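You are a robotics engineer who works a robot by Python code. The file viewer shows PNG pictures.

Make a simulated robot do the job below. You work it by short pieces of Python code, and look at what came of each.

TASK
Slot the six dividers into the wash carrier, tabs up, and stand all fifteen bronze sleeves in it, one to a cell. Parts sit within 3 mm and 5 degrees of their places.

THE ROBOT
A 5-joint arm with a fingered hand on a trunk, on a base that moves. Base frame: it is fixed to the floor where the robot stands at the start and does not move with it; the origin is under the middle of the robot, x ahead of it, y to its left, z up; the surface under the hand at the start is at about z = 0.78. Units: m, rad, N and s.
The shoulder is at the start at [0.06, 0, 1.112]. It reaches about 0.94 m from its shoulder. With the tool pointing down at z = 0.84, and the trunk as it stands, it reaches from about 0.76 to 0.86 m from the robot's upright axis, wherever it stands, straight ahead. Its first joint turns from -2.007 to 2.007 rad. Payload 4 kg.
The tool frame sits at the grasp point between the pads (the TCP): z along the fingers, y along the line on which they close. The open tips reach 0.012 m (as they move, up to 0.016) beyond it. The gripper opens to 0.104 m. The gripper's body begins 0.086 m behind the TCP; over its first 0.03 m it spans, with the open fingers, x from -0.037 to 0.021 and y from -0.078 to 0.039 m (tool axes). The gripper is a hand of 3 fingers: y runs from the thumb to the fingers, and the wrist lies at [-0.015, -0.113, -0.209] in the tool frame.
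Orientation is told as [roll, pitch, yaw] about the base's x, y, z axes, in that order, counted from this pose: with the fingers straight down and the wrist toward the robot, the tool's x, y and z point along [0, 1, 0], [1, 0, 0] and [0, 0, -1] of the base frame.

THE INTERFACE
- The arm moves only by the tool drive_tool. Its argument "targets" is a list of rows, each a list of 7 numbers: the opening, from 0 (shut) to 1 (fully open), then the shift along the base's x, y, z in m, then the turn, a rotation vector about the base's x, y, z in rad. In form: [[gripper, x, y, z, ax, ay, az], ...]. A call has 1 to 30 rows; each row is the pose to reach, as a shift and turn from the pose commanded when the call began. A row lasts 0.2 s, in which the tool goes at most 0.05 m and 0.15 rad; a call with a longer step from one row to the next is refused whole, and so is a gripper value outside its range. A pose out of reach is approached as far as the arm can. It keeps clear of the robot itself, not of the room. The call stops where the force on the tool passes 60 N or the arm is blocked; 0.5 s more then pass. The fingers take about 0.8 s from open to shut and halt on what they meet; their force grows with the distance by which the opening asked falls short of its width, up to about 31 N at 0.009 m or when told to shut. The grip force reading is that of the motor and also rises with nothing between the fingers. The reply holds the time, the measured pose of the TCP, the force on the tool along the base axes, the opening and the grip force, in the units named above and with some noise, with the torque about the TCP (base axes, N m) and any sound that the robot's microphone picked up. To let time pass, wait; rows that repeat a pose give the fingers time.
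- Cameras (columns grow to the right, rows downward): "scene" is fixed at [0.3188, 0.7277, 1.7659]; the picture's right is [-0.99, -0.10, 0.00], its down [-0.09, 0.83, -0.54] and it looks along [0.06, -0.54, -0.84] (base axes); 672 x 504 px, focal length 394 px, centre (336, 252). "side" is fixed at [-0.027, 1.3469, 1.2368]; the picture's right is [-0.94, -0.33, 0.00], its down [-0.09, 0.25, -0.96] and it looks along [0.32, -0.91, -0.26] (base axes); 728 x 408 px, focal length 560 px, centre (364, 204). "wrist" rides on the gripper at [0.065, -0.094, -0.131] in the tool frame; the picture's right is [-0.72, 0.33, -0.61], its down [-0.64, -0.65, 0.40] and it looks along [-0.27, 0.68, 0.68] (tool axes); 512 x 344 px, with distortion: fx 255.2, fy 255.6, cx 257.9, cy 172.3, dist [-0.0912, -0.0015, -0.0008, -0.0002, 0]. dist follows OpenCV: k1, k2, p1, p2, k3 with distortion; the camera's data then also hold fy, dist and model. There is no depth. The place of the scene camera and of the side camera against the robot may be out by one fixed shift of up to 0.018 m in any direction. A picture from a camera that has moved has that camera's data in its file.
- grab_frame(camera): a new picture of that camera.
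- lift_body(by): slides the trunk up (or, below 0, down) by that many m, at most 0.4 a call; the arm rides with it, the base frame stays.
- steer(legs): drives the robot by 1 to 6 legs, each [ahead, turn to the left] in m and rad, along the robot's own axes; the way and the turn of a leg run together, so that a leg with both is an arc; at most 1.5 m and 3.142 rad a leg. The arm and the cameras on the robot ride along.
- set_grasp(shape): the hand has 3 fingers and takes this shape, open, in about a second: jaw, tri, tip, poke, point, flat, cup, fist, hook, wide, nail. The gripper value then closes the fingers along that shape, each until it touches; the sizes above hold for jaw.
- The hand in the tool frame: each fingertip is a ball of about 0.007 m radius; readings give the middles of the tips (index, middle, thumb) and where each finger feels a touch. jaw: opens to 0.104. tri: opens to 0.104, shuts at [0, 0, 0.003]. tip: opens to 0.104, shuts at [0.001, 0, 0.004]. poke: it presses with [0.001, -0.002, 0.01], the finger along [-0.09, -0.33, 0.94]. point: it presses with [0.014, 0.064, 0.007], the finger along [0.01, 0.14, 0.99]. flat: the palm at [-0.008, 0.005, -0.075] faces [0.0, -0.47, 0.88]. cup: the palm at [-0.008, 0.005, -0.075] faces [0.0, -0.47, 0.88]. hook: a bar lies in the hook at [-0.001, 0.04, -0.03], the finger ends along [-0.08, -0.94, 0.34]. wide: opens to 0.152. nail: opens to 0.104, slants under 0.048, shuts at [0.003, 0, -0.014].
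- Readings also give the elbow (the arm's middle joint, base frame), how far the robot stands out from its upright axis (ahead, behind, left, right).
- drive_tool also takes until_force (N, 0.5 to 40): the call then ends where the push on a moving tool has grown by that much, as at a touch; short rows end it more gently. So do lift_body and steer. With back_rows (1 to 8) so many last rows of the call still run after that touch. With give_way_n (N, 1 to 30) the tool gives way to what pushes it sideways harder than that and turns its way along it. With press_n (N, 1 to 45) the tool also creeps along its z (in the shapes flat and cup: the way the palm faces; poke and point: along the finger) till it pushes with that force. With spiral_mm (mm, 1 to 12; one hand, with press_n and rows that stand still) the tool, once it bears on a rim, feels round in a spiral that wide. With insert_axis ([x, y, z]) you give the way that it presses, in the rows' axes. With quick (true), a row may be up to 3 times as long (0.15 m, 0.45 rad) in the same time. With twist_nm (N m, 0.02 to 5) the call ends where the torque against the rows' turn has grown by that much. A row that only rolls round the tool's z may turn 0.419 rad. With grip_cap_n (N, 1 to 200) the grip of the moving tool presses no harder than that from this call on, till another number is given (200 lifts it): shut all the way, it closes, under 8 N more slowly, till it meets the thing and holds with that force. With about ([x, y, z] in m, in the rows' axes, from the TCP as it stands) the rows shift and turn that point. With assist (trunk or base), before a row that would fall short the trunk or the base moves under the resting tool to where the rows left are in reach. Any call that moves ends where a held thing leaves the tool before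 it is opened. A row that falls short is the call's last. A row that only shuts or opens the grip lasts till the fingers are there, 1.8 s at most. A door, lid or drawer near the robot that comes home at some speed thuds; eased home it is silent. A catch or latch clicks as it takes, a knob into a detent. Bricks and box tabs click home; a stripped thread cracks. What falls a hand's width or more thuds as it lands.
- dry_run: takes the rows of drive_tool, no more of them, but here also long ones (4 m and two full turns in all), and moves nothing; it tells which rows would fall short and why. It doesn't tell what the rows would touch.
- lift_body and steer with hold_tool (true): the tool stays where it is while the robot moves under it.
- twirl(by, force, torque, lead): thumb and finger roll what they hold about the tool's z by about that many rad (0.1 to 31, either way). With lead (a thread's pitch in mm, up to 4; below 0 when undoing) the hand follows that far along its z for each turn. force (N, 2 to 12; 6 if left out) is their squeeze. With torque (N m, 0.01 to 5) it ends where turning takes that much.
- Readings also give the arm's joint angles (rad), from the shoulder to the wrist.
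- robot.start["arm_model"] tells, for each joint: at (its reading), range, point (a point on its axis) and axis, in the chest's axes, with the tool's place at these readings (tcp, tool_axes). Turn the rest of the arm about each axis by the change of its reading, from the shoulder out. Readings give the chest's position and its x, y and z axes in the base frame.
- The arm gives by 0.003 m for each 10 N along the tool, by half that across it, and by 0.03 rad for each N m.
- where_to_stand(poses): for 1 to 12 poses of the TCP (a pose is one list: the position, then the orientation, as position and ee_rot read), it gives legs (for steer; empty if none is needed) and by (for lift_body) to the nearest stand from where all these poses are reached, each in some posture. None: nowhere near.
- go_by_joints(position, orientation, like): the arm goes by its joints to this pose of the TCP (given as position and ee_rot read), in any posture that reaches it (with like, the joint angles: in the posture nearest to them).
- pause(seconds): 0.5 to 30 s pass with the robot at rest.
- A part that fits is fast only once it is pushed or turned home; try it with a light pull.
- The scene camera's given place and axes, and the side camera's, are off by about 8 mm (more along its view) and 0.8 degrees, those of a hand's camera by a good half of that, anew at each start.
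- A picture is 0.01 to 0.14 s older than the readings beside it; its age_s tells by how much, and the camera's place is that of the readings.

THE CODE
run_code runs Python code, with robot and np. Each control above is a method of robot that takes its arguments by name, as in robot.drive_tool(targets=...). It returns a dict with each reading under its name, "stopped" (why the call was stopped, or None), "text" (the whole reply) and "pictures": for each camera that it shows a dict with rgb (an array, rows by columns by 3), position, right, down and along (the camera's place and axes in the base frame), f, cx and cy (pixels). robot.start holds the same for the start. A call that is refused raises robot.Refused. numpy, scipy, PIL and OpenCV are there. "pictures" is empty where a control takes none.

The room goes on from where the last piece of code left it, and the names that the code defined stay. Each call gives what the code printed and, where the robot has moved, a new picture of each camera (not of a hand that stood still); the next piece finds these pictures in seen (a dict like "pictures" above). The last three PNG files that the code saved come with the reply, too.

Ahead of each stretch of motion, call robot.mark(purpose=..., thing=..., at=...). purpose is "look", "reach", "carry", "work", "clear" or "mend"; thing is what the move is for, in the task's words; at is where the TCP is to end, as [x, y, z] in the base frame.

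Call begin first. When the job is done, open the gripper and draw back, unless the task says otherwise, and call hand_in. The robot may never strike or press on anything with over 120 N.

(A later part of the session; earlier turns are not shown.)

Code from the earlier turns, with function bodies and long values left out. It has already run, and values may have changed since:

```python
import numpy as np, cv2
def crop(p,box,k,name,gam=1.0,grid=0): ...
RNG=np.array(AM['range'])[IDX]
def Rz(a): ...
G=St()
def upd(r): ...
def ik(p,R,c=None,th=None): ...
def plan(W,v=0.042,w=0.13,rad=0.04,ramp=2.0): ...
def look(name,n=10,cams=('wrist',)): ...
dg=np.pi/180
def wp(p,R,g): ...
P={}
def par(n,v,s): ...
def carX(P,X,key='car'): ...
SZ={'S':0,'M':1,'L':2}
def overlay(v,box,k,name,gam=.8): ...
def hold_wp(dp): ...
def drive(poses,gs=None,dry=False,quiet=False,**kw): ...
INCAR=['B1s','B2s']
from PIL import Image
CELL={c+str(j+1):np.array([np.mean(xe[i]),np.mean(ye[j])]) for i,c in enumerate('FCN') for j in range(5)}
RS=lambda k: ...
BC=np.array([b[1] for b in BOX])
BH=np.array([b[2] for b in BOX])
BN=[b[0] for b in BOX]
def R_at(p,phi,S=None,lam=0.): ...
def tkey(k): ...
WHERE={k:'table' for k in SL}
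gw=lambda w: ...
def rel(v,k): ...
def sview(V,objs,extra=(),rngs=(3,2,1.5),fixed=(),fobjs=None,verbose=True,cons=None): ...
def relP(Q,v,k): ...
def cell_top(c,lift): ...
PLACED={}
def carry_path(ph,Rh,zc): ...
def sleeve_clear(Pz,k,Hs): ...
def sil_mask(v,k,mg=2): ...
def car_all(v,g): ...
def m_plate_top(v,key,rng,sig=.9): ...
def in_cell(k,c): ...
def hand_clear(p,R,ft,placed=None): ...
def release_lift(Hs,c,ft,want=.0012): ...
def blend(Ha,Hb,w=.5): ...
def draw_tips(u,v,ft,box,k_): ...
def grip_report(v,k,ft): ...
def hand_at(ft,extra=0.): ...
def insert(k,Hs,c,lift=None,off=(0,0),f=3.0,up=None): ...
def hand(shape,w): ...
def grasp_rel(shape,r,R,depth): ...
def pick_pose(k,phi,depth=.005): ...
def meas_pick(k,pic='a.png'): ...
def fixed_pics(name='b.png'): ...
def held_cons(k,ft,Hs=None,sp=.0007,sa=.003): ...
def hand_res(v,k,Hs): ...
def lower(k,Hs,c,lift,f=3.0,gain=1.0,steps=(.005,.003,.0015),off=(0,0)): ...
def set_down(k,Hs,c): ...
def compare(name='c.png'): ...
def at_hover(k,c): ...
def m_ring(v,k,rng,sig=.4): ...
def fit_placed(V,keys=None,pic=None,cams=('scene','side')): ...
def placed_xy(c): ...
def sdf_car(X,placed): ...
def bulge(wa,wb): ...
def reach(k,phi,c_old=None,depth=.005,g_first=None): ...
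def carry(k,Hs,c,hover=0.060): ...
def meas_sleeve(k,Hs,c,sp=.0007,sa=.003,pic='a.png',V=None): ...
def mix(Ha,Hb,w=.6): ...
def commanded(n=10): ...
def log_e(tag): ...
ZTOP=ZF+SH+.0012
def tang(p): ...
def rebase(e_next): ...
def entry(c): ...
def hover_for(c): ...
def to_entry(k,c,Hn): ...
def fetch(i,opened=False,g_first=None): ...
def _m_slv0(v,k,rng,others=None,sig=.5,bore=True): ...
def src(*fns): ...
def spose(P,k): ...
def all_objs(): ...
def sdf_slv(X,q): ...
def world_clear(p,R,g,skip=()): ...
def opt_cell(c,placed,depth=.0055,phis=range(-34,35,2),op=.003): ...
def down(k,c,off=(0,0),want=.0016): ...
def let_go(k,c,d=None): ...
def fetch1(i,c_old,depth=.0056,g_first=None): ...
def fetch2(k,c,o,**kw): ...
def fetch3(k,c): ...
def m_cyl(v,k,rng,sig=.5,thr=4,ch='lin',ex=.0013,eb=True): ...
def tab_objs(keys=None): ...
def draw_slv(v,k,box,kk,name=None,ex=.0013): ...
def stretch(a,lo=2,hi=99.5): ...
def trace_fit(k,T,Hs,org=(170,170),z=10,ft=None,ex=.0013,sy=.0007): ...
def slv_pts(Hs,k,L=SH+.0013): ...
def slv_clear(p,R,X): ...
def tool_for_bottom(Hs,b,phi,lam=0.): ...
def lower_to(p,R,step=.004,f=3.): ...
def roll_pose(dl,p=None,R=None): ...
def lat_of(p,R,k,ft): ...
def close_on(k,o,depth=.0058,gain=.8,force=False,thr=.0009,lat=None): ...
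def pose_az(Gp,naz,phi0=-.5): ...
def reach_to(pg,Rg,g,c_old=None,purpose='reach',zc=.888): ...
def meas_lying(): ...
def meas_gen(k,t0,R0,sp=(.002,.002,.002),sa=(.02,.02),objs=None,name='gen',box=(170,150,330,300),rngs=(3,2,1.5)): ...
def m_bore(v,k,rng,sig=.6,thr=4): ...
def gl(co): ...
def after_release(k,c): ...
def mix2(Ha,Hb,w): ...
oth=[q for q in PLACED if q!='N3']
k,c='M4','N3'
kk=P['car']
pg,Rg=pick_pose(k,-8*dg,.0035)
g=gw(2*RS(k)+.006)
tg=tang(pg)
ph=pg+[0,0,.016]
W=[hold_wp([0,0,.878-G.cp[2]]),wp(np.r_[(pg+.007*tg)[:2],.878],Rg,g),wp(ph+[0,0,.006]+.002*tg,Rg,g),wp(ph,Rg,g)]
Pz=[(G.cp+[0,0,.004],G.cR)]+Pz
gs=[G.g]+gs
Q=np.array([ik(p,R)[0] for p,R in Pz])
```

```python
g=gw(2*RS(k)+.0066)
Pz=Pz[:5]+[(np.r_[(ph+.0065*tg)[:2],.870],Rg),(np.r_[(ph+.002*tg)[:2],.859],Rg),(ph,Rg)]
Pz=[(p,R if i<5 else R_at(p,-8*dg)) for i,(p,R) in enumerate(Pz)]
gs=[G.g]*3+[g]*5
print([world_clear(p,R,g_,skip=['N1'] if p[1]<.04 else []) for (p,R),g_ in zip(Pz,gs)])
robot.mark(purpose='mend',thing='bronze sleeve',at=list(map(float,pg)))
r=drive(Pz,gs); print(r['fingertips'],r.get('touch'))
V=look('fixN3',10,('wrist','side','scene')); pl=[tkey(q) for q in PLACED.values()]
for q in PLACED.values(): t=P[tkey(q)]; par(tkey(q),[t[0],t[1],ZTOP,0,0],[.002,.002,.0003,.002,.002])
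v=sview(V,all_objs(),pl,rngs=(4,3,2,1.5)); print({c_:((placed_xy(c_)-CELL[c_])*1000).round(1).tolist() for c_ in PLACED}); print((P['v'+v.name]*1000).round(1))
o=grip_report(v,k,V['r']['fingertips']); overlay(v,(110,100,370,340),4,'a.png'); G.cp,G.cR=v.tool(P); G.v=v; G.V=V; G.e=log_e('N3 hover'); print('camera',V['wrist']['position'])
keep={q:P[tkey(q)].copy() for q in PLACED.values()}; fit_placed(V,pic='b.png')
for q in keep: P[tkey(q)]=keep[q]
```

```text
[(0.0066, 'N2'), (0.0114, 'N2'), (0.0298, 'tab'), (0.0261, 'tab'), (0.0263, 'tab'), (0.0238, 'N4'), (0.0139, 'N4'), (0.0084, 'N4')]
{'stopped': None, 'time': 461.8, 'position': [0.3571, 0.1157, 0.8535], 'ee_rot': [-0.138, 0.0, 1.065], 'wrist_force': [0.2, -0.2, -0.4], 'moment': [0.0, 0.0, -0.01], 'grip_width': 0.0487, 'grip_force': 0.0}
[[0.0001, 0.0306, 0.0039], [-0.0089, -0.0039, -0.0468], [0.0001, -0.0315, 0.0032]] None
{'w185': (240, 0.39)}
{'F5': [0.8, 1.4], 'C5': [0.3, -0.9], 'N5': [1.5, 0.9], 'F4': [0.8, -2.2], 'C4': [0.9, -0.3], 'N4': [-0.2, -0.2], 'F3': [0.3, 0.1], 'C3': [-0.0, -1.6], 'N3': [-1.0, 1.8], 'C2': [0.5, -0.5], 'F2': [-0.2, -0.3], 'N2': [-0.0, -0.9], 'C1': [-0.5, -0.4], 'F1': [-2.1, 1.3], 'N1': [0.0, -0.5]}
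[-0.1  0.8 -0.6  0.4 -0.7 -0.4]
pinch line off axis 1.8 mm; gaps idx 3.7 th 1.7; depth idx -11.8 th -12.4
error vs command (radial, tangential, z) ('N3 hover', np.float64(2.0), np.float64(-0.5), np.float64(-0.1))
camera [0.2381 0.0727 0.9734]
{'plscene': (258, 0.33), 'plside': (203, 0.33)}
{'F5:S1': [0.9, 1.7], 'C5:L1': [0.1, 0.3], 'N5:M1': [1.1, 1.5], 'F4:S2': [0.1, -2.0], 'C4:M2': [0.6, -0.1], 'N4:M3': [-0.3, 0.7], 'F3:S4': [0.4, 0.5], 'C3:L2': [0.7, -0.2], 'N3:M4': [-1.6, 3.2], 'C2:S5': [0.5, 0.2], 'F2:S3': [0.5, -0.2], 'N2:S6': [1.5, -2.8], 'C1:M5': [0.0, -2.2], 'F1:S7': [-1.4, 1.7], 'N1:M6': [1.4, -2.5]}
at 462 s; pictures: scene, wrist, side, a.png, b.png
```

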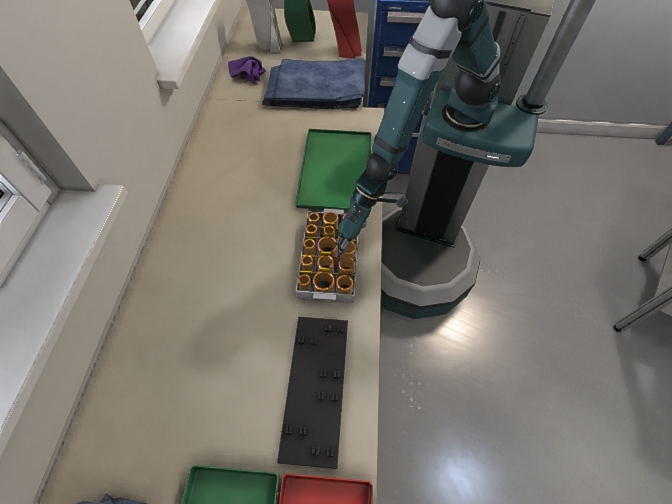

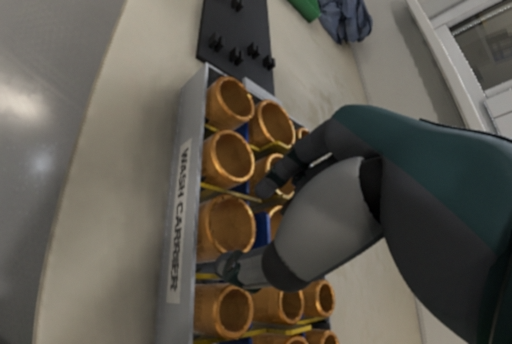

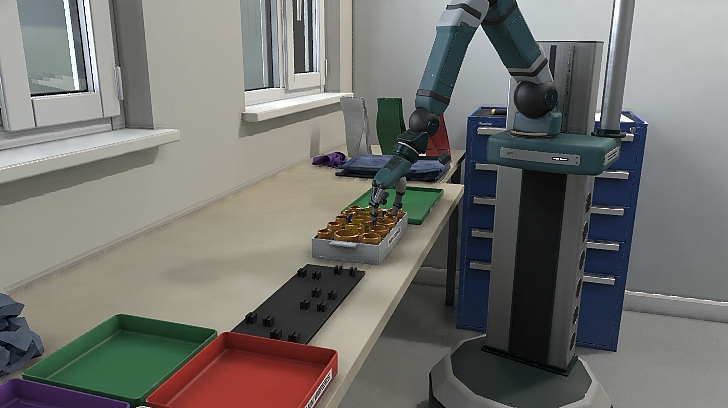

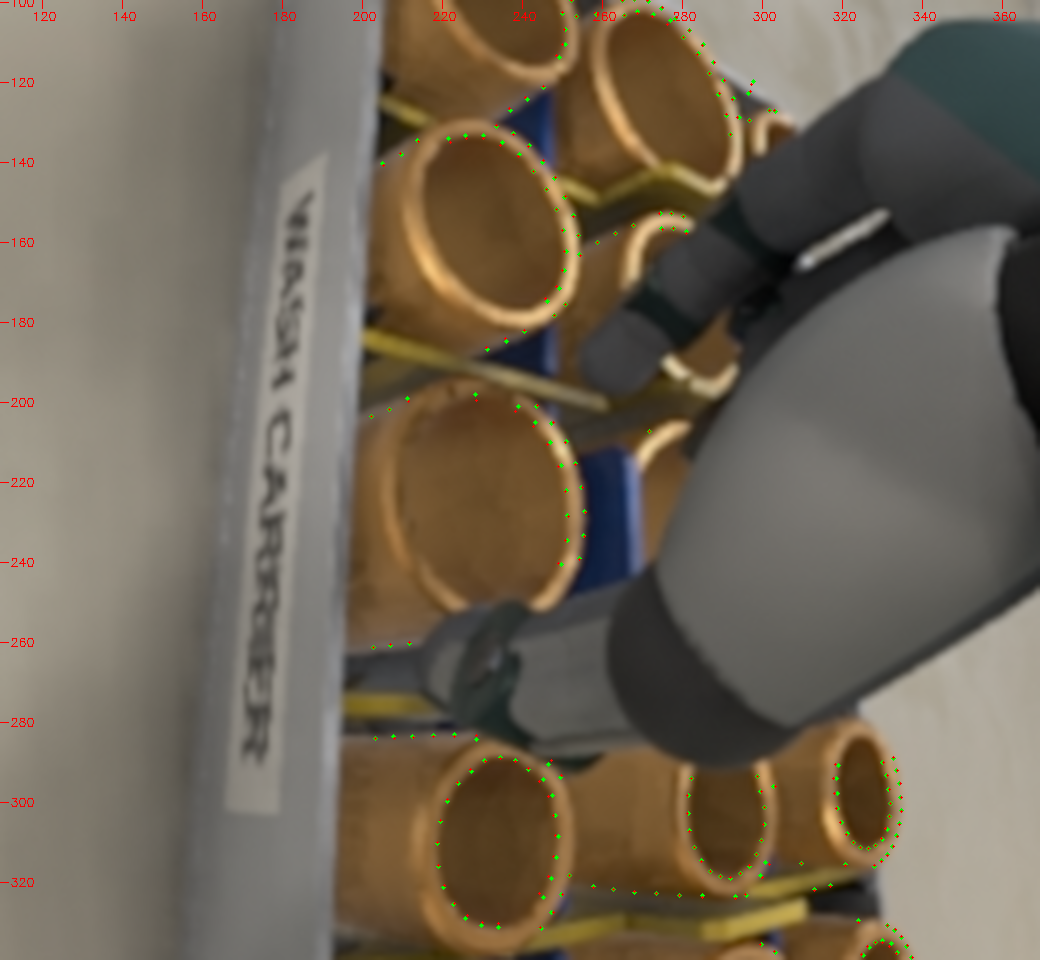

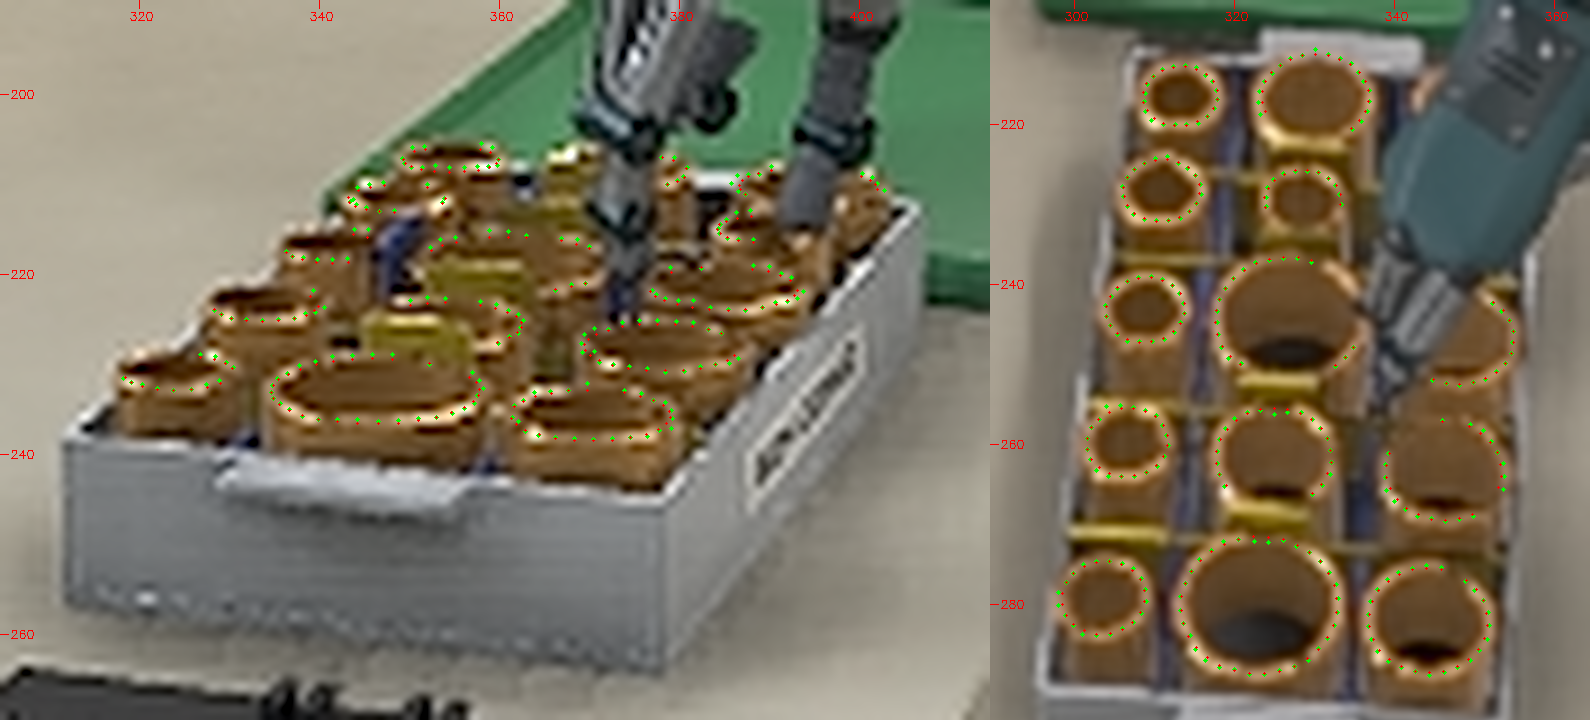

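```python
print([n for n in dir(v) if not n.startswith('__')]); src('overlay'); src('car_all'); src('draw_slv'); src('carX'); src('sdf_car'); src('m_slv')
print(RS('M4'),INCAR)
```

```text
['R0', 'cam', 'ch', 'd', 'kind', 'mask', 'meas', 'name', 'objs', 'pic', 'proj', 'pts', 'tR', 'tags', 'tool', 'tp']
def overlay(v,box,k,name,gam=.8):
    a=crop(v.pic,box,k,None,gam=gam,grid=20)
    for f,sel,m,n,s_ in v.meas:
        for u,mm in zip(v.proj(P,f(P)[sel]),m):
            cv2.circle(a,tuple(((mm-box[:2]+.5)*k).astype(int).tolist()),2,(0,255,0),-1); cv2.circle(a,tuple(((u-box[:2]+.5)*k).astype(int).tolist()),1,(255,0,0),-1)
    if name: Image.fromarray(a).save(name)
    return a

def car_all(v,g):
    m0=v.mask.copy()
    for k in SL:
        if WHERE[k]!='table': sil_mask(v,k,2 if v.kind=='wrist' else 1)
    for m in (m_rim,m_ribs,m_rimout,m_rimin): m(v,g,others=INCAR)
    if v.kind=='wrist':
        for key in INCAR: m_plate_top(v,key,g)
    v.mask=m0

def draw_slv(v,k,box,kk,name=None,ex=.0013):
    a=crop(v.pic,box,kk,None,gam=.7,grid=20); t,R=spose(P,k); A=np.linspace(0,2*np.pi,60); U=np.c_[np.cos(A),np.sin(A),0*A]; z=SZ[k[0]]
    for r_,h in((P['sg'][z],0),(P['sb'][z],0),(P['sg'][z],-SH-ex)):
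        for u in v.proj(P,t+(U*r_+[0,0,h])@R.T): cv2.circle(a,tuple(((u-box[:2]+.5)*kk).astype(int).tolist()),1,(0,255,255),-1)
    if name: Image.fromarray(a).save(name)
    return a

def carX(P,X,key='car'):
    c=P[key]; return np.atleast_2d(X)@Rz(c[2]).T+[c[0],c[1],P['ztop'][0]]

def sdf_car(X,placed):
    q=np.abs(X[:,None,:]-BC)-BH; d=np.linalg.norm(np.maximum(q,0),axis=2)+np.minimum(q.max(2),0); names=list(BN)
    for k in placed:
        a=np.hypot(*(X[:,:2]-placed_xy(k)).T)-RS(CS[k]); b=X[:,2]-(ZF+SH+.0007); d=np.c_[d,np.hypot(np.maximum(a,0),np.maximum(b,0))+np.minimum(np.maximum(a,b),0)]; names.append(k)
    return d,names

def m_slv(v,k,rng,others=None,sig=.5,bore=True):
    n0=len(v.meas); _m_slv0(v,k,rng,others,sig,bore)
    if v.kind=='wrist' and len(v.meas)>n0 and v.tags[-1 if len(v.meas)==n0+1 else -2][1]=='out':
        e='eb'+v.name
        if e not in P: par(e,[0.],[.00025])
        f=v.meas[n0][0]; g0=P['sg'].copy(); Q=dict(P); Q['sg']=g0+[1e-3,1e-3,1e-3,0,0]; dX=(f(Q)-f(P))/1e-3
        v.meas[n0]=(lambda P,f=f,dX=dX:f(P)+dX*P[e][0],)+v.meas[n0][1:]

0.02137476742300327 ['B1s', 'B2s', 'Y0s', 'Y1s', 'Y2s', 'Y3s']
at 462 s; pictures: none, as the robot has not moved
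```

```python
kk=P['car']
for n,c_,h_ in zip(BN,BC,BH):
    if n in('div','wall'): print(n,(c_*1000).round(1),(h_*1000).round(1))
box=(180,160,290,300); K=9
a=crop(v.pic,box,K,None,gam=.7,grid=10)
def dots(X,col):
    for u in v.proj(P,X): cv2.circle(a,tuple(((u-box[:2]+.5)*K).astype(int).tolist()),1,col,-1)
for n,c_,h_ in zip(BN,BC,BH):
    if n=='div' and h_[0]>h_[1]:
        for s in(-1,1):
            X=np.c_[np.linspace(-.076,-.025,40),np.full(40,c_[1]+s*h_[1]),np.full(40,c_[2]+h_[2])]@Rz(kk[2]).T+[kk[0],kk[1],0]; dots(X,(255,0,0))
A=np.linspace(0,2*np.pi,90); U=np.c_[np.cos(A),np.sin(A),0*A]
for q in('M4','M3','S6'):
    t,R=spose(P,q); z=SZ[q[0]]; dots(t+U*P['sg'][z],(0,255,255)); dots(t+U*P['sb'][z],(0,255,255))
    cam=v.cam(P)[0] if isinstance(v.cam(P),tuple) else V['wrist']['position']; d=(cam-t)[:2]; D=np.linalg.norm(d); an=np.arctan2(d[1],d[0]); b=np.arccos(P['sg'][z]/D)
    for s in(-1,1): dots(t+np.c_[np.full(20,np.cos(an+s*b)*P['sg'][z]),np.full(20,np.sin(an+s*b)*P['sg'][z]),np.linspace(0,-.04,20)],(0,255,0))
Image.fromarray(a).save('a.png')
```

```text
wall [ 76.8   0.  800. ] [  1.5 135.4  24.8]
wall [  0.  133.9 800. ] [78.2  1.5 24.8]
wall [  0.  141.4 822.8] [27.  8.  2.]
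wall [-76.8   0.  800. ] [  1.5 135.4  24.8]
wall [   0.  -133.9  800. ] [78.2  1.5 24.8]
wall [   0.  -141.4  822.8] [27.  8.  2.]
div [ 37.7   0.  800. ] [  2.  132.4  19.7]
div [-25.2   0.  800. ] [  2.  132.4  19.7]
div [  0.  -83.1 800. ] [75.2  2.  19.7]
div [  0. -44. 800.] [75.2  2.  19.7]
div [  0.   19.8 800. ] [75.2  2.  19.7]
div [  0.   70.7 800. ] [75.2  2.  19.7]
at 462 s; pictures: a.png
```

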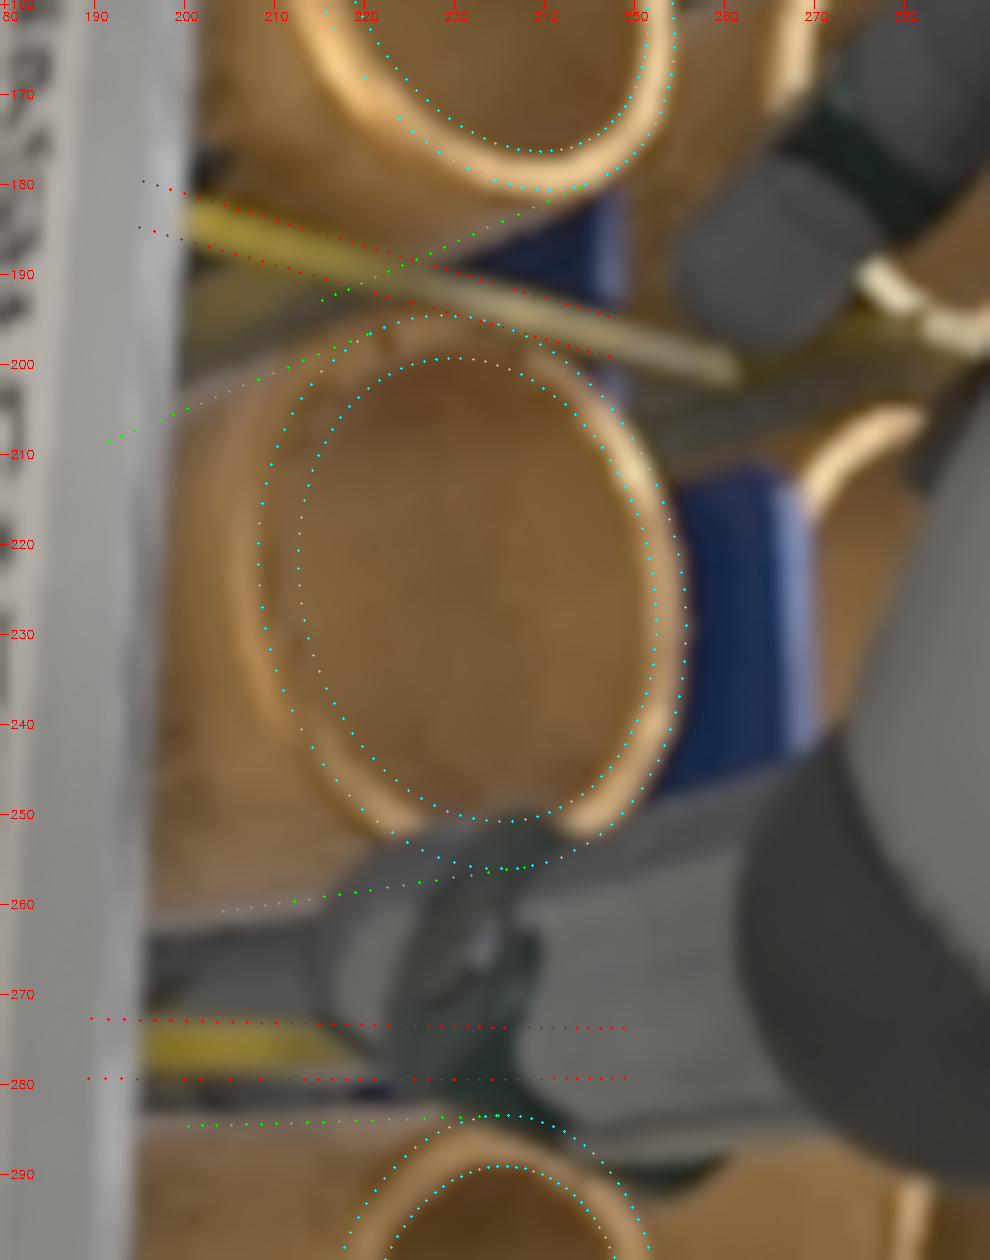

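```python
P[tkey(k)][:2]=carX(P,[*(np.array(CELL[c])+[-.0013,.0020]),0])[0][:2]
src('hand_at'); ft=np.array(V['r']['fingertips']); grip_report(v,k,ft)
oth=[q for q in PLACED if q!='N3']; y=G.cR[:,1]*[1,1,0]; y/=np.linalg.norm(y); x=np.array([-y[1],y[0],0])
def hc(p,R,f2):
    X,rr=hand_at(f2,0); d,names=sdf_car((p+X@R.T-[kk[0],kk[1],0])@Rz(kk[2]),oth); d=d-rr[:,None]
    return ['%.1f %s'%(d[s].min()*1000,names[d[s].min(0).argmin()]) for s in(slice(0,5),slice(5,None))]
for dz in(-.0145,-.0155,-.0165):
  for dy in(0,-.001):
    for dx in(0,.001):
        p=G.cp+y*dy+x*dx+[0,0,dz]; out=[]
        for e in(0,.0015,.004):
            f2=ft.copy(); f2[0,1]-=e; f2[2,1]+=e; out.append(hc(p,G.cR,f2))
        l_,dep=lat_of(p,G.cR,k,ft); print(dz,dy,dx,'lat %.1f'%(l_*1000),(dep*1000).round(1),out)
```

```text
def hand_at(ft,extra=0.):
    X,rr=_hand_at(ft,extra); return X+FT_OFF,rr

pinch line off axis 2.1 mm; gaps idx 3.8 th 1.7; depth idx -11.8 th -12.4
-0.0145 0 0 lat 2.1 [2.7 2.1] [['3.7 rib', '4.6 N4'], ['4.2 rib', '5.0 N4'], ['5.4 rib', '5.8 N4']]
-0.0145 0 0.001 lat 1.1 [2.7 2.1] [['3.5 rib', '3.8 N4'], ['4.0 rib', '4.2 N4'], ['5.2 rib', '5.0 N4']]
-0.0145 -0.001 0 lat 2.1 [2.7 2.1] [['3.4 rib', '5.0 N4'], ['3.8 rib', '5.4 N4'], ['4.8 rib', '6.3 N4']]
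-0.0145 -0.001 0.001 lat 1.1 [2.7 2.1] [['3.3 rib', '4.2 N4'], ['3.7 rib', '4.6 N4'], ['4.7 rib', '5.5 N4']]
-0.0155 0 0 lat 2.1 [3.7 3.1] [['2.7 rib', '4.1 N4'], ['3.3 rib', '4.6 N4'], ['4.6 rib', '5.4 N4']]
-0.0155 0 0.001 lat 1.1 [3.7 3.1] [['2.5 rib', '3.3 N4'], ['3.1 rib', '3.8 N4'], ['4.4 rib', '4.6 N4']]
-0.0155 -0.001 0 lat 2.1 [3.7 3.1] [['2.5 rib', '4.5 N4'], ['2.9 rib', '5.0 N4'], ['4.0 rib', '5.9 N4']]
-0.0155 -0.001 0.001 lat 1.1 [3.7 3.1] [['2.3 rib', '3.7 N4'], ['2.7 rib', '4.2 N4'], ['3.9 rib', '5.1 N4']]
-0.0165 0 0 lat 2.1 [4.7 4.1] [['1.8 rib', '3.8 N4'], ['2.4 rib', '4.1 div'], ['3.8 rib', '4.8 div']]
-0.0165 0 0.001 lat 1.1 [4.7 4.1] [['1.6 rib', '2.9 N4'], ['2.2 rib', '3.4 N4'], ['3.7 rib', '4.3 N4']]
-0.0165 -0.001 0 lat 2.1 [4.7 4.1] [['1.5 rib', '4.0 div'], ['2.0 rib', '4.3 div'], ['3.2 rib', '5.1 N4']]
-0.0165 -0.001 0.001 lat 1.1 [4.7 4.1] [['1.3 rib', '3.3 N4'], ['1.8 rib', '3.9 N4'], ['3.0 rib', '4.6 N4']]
at 462 s; pictures: none, as the robot has not moved
```

```python
d=y*-.0004+x*.0004
Pz=[(G.cp+d*s+[0,0,-z],G.cR) for s,z in((.5,.005),(1,.010),(1,.0135),(1,.016))]
r=drive(Pz,G.g,until_force=3.); print(r['fingertips'],r.get('touch'))
def view_placed(name,box=(130,120,350,320)):
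    V=look(name,10,('wrist','side','scene')); pl=[tkey(q) for q in PLACED.values()]
    for q in PLACED.values(): t=P[tkey(q)]; par(tkey(q),[t[0],t[1],ZTOP,0,0],[.0012,.0012,.0003,.002,.002])
    v=sview(V,all_objs(),pl,rngs=(4,3,2,1.5)); print({c_:((placed_xy(c_)-CELL[c_])*1000).round(1).tolist() for c_ in PLACED}); print((P['v'+v.name]*1000).round(1))
    o=grip_report(v,k,V['r']['fingertips']); overlay(v,box,5,'a.png'); G.cp,G.cR=v.tool(P); G.v=v; G.V=V; G.e=log_e(name); return V,v,o
V,v,o=view_placed('N3 at'); print(hc(G.cp,G.cR,np.array(r['fingertips'])))
```

```text
{'stopped': None, 'time': 463.0, 'position': [0.352, 0.115, 0.8362], 'ee_rot': [-0.136, 0.0, 1.066], 'wrist_force': [0.8, -0.4, 0.6], 'moment': [-0.04, 0.05, 0.02], 'grip_width': 0.0489, 'grip_force': 0.0}
[[-0.0002, 0.0316, 0.004], [-0.0089, -0.0039, -0.0468], [0.0001, -0.0315, 0.0032]] [None, None, [0.0022, -0.0331, 0.0103]]
{'w186': (207, 0.36)}
{'F5': [0.8, 1.4], 'C5': [0.4, -0.8], 'N5': [1.5, 1.1], 'F4': [0.8, -2.2], 'C4': [1.0, -0.3], 'N4': [0.2, -0.2], 'F3': [0.3, 0.1], 'C3': [-0.0, -1.6], 'N3': [-0.9, 2.4], 'C2': [0.9, -0.8], 'F2': [0.1, -0.6], 'N2': [0.2, -2.0], 'C1': [-0.8, -0.8], 'F1': [-1.9, 1.0], 'N1': [0.0, -0.5]}
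[-0.8  1.8 -2.2  0.1 -0.2 -0.2]
pinch line off axis 0.5 mm; gaps idx 0.8 th 5.5; depth idx 4.5 th 3.8
error vs command (radial, tangential, z) ('N3 at', np.float64(-1.0), np.float64(0.1), np.float64(-0.3))
['1.3 rib', '3.7 N4']
at 463 s; pictures: scene, wrist, side, a.png
```

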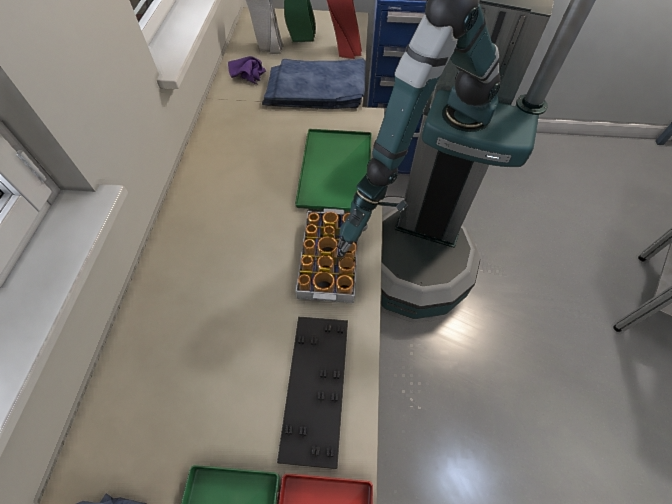

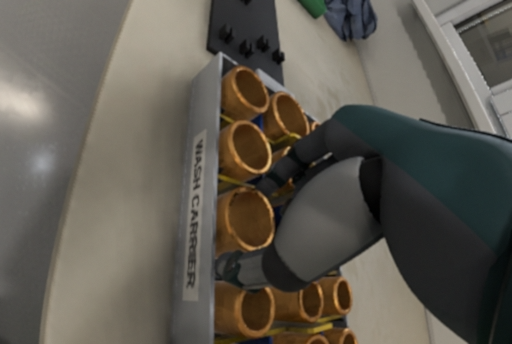

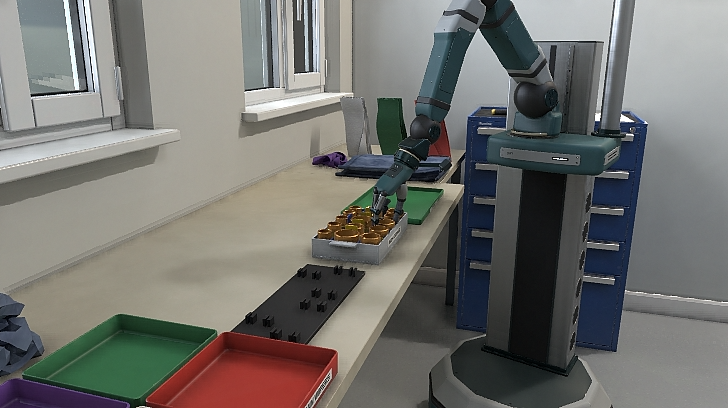

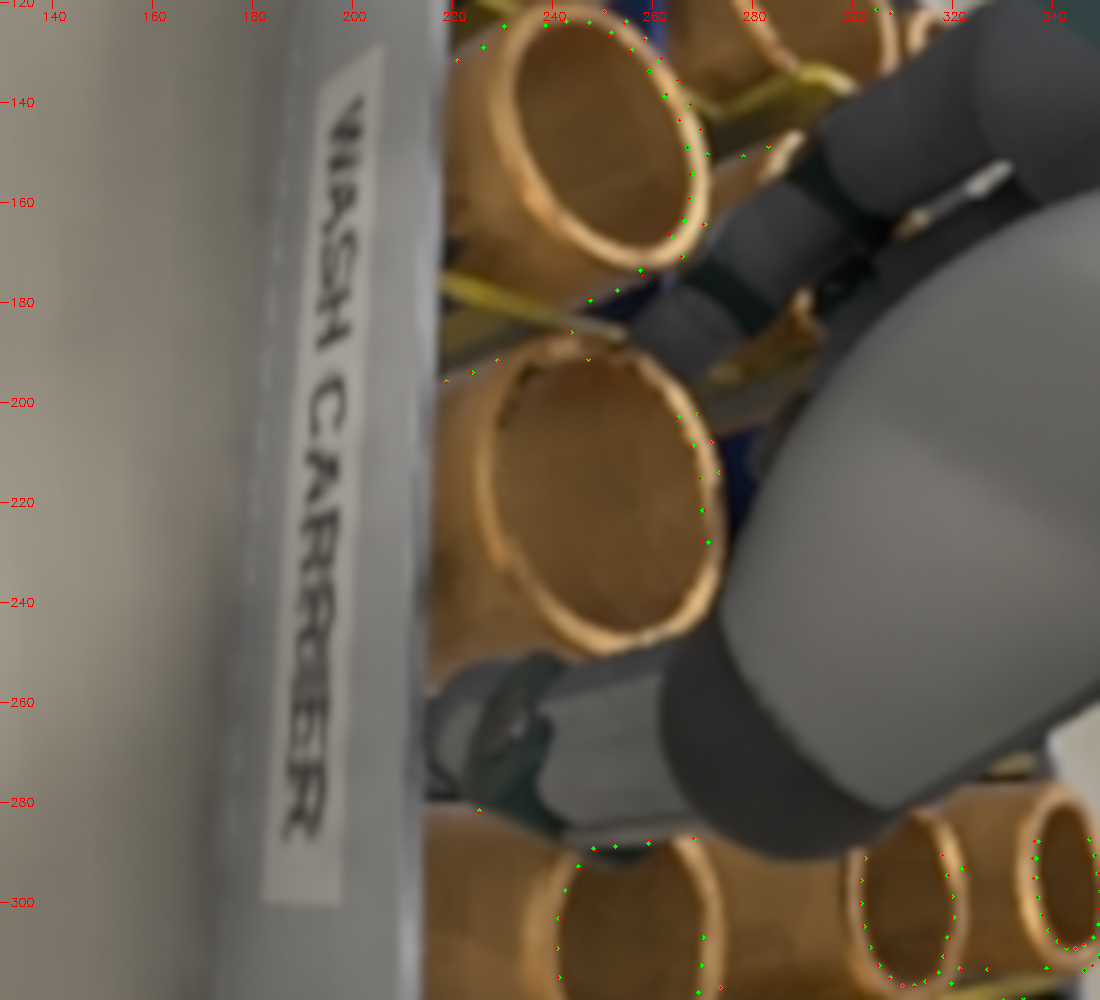

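```python
r=robot.drive_tool(targets=[[0.,0,0,0,0,0,0]],grip_cap_n=16); upd(r); G.g=0.
print(r['stopped'],r['grip_width'],r['grip_force'],r['wrist_force'],r['fingertips'],r.get('touch'))
del PLACED[c]; WHERE[k]='free'
V=look('clN3',10,('wrist','side','scene')); t,_=spose(P,k); par(tkey(k),np.r_[t[:2],ZTOP,0,0],[.003,.003,.0006,.02,.02])
v=sview(V,all_objs(),[tkey(k)],rngs=(4,3,2,1.5),cons=held_cons(k,r['fingertips']))
o=grip_report(v,k,r['fingertips']); G.cp,G.cR=v.tool(P); G.vp=v; G.Hs=rel(v,k); G.e=log_e('N3 closed')
print('offset',(((P[tkey(k)][:2]-kk[:2])@Rz(kk[2])[:2,:2]-CELL[c])*1000).round(1),P[tkey(k)][2:],G.Hs); overlay(v,(130,120,350,320),5,'a.png');
```

```text
None 0.0398 16.2 [0.0, -1.1, 2.6] [[0.0008, 0.025, 0.0044], [-0.0088, -0.0034, -0.0522], [-0.0011, -0.0291, 0.0038]] [[0.0004, 0.0212, 0.0041], None, [0.0004, -0.0252, 0.005]]
{'w187': (205, 0.36), 'c': (800, 0.02)}
pinch line off axis -0.7 mm; gaps idx -2.0 th -0.7; depth idx 5.8 th 4.7
error vs command (radial, tangential, z) ('N3 closed', np.float64(-1.5), np.float64(-0.5), np.float64(-1.1))
offset [-1.4 -2.7] [ 0.8349 -0.006   0.0012] (array([-0.0024, -0.0001,  0.0008]), array([-0.1308, -0.0034, -0.9914]))
at 464 s; pictures: scene, wrist, side, a.png
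```

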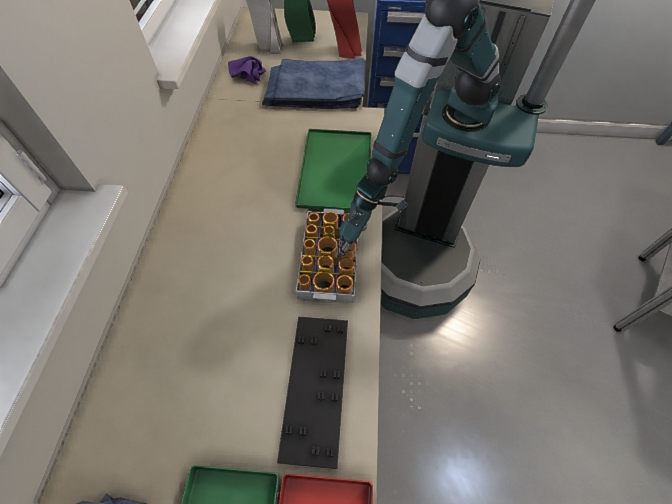

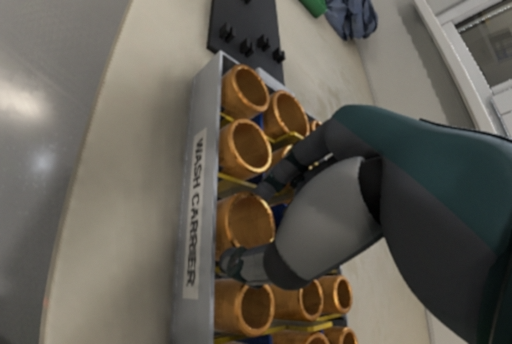

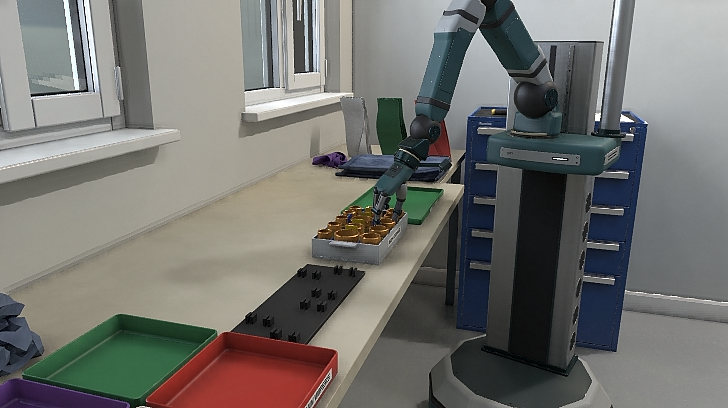

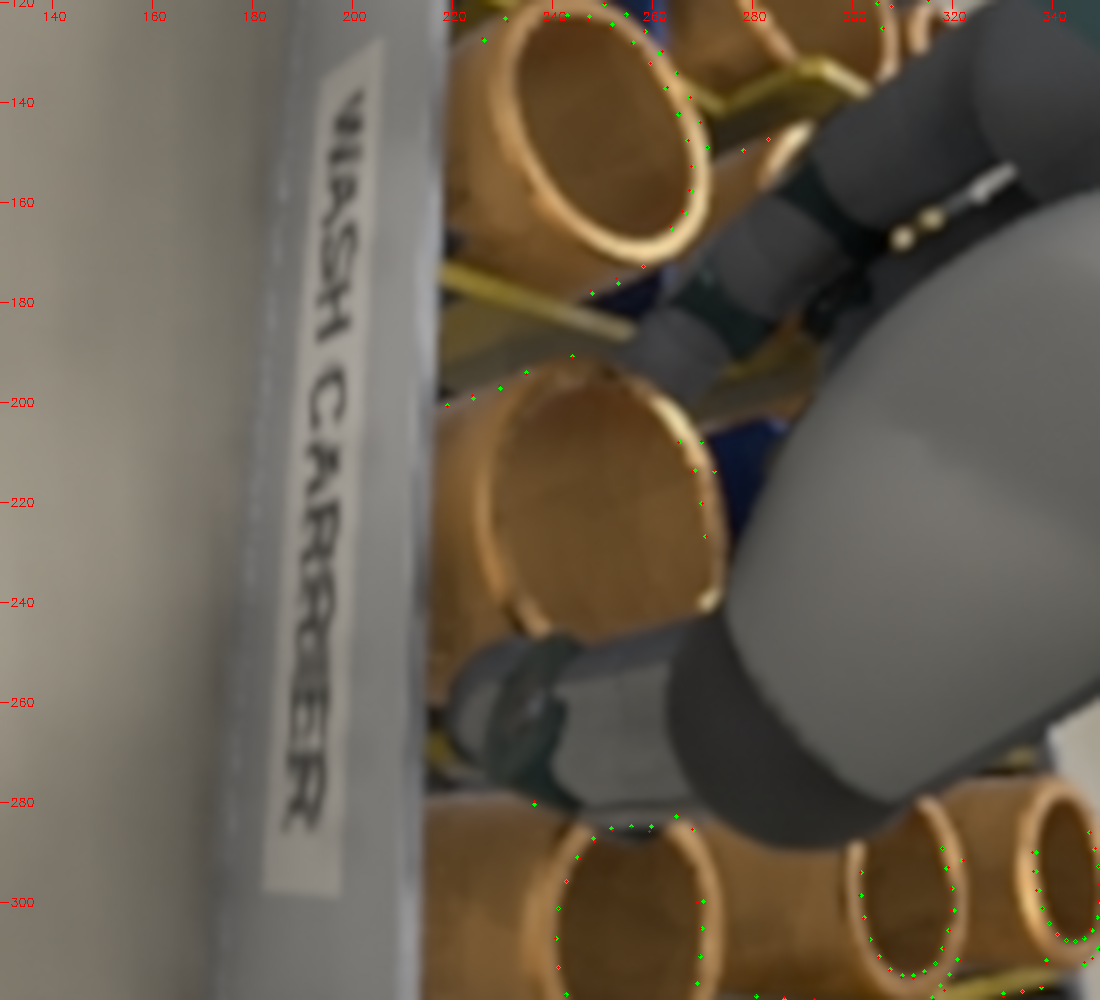

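```python
def held_view(name):
    V=look(name,10,('wrist','side','scene')); ft=G.r['fingertips']; t,_=spose(P,k); par(tkey(k),np.r_[t[:2],ZTOP+.0005,0,0],[.004,.004,.001,.02,.02])
    v=sview(V,all_objs(),[tkey(k)],rngs=(4,3,2,1.5))
    o=grip_report(v,k,ft); G.cp,G.cR=v.tool(P); G.vp=v; G.Hs=rel(v,k); G.e=log_e(name)
    print('tool',G.cp.round(4),'offset',(((P[tkey(k)][:2]-kk[:2])@Rz(kk[2])[:2,:2]-CELL[c])*1000).round(1),P[tkey(k)][2:],G.Hs); overlay(v,(130,120,350,320),5,'a.png'); return V,v
V,v=held_view('N3 c2')
d=np.array([.0009,.0013,.0008])
robot.mark(purpose='mend',thing='bronze sleeve',at=list(map(float,G.cp+[.0014,.0025,0])))
r=drive([(G.cp+d,G.cR)],0.,until_force=5.); print(r['fingertips'],r.get('touch'))
V,v=held_view('N3 s1')
```

```text
{'w188': (210, 0.37)}
pinch line off axis -0.7 mm; gaps idx -2.0 th -0.6; depth idx 5.7 th 5.0
error vs command (radial, tangential, z) ('N3 c2', np.float64(-1.5), np.float64(-0.6), np.float64(-1.1))
tool [0.3523 0.1123 0.8355] offset [-1.3 -2.6] [ 0.835  -0.0018  0.0058] (array([-0.0024, -0.    ,  0.0008]), array([-0.132 ,  0.0027, -0.9913]))
{'stopped': None, 'time': 464.9, 'position': [0.3543, 0.1133, 0.8372], 'ee_rot': [-0.136, 0.004, 1.066], 'wrist_force': [-0.5, -4.6, 1.5], 'moment': [-0.12, 0.04, 0.02], 'grip_width': 0.0395, 'grip_force': 15.8}
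[[0.0007, 0.0262, 0.0028], [-0.0096, -0.0038, -0.0567], [-0.0011, -0.0291, 0.0038]] [[-0.0004, 0.0211, 0.0025], None, [0.0008, -0.0272, 0.0055]]
{'w189': (207, 0.43)}
pinch line off axis -1.2 mm; gaps idx -0.2 th -1.1; depth idx 4.1 th 4.7
error vs command (radial, tangential, z) ('N3 s1', np.float64(-2.3), np.float64(-0.5), np.float64(-1.4))
tool [0.3523 0.113  0.8356] offset [-1.3 -2.6] [0.8351 0.0011 0.0013] (array([-0.0028, -0.0006,  0.001 ]), array([-0.1363, -0.0022, -0.9907]))
at 465 s; pictures: scene, wrist, side, a.png
```

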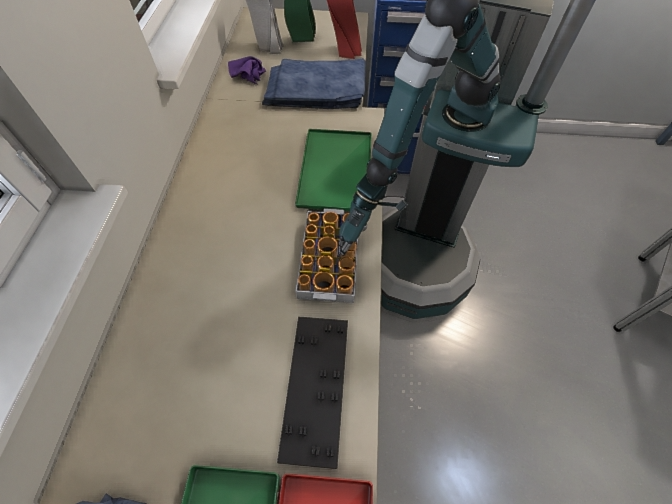

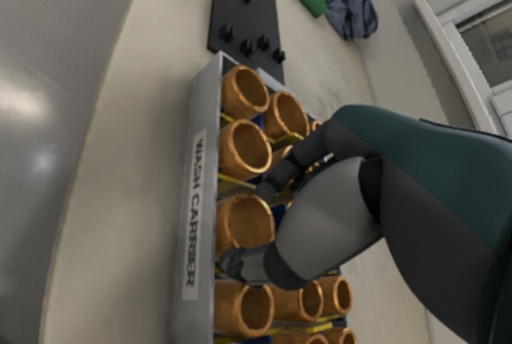

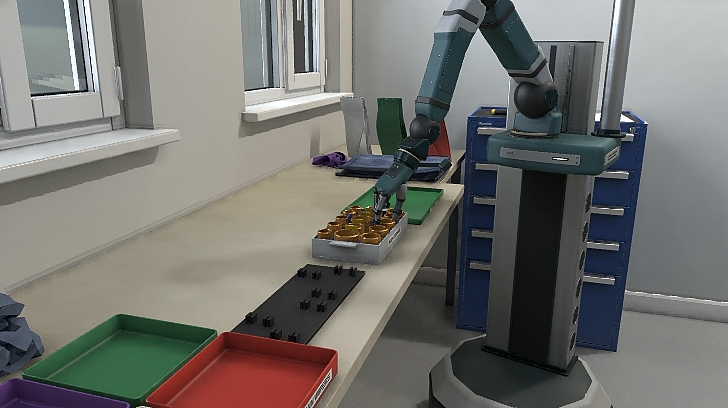

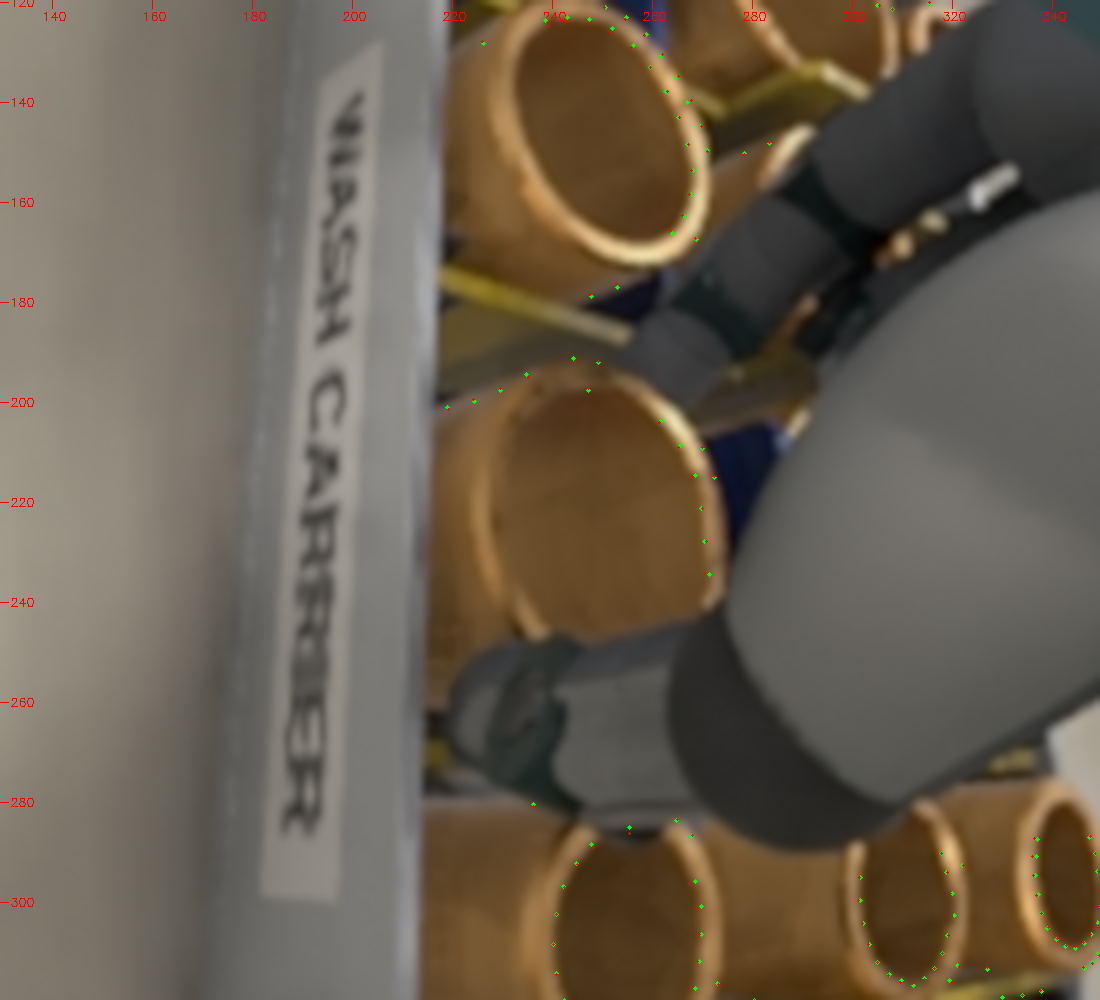

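```python
d=np.array([0,-.0003,.0025])
r=drive([(G.cp+d,G.cR)],0.); print(r['fingertips'],r.get('touch'))
V,v=held_view('N3 s2')
```

```text
{'stopped': None, 'time': 465.5, 'position': [0.3537, 0.1136, 0.8381], 'ee_rot': [-0.138, 0.001, 1.068], 'wrist_force': [2.1, -0.6, -2.7], 'moment': [0.01, 0.0, 0.02], 'grip_width': 0.0391, 'grip_force': 15.9}
[[0.0007, 0.0262, 0.0028], [-0.0091, -0.0034, -0.0581], [-0.0015, -0.0273, 0.0034]] [[-0.0002, 0.0204, 0.0045], None, [-0.0001, -0.0235, 0.0041]]
{'w190': (202, 0.38)}
pinch line off axis -1.4 mm; gaps idx -1.7 th -1.4; depth idx 2.9 th 3.3
error vs command (radial, tangential, z) ('N3 s2', np.float64(-0.9), np.float64(-0.3), np.float64(-2.4))
tool [0.3532 0.1138 0.8368] offset [ 0.8 -0.7] [ 0.8352 -0.0028  0.0038] (array([-0.003 ,  0.001 ,  0.0021]), array([-0.1329,  0.0018, -0.9911]))
at 466 s; pictures: scene, wrist, side, a.png
```

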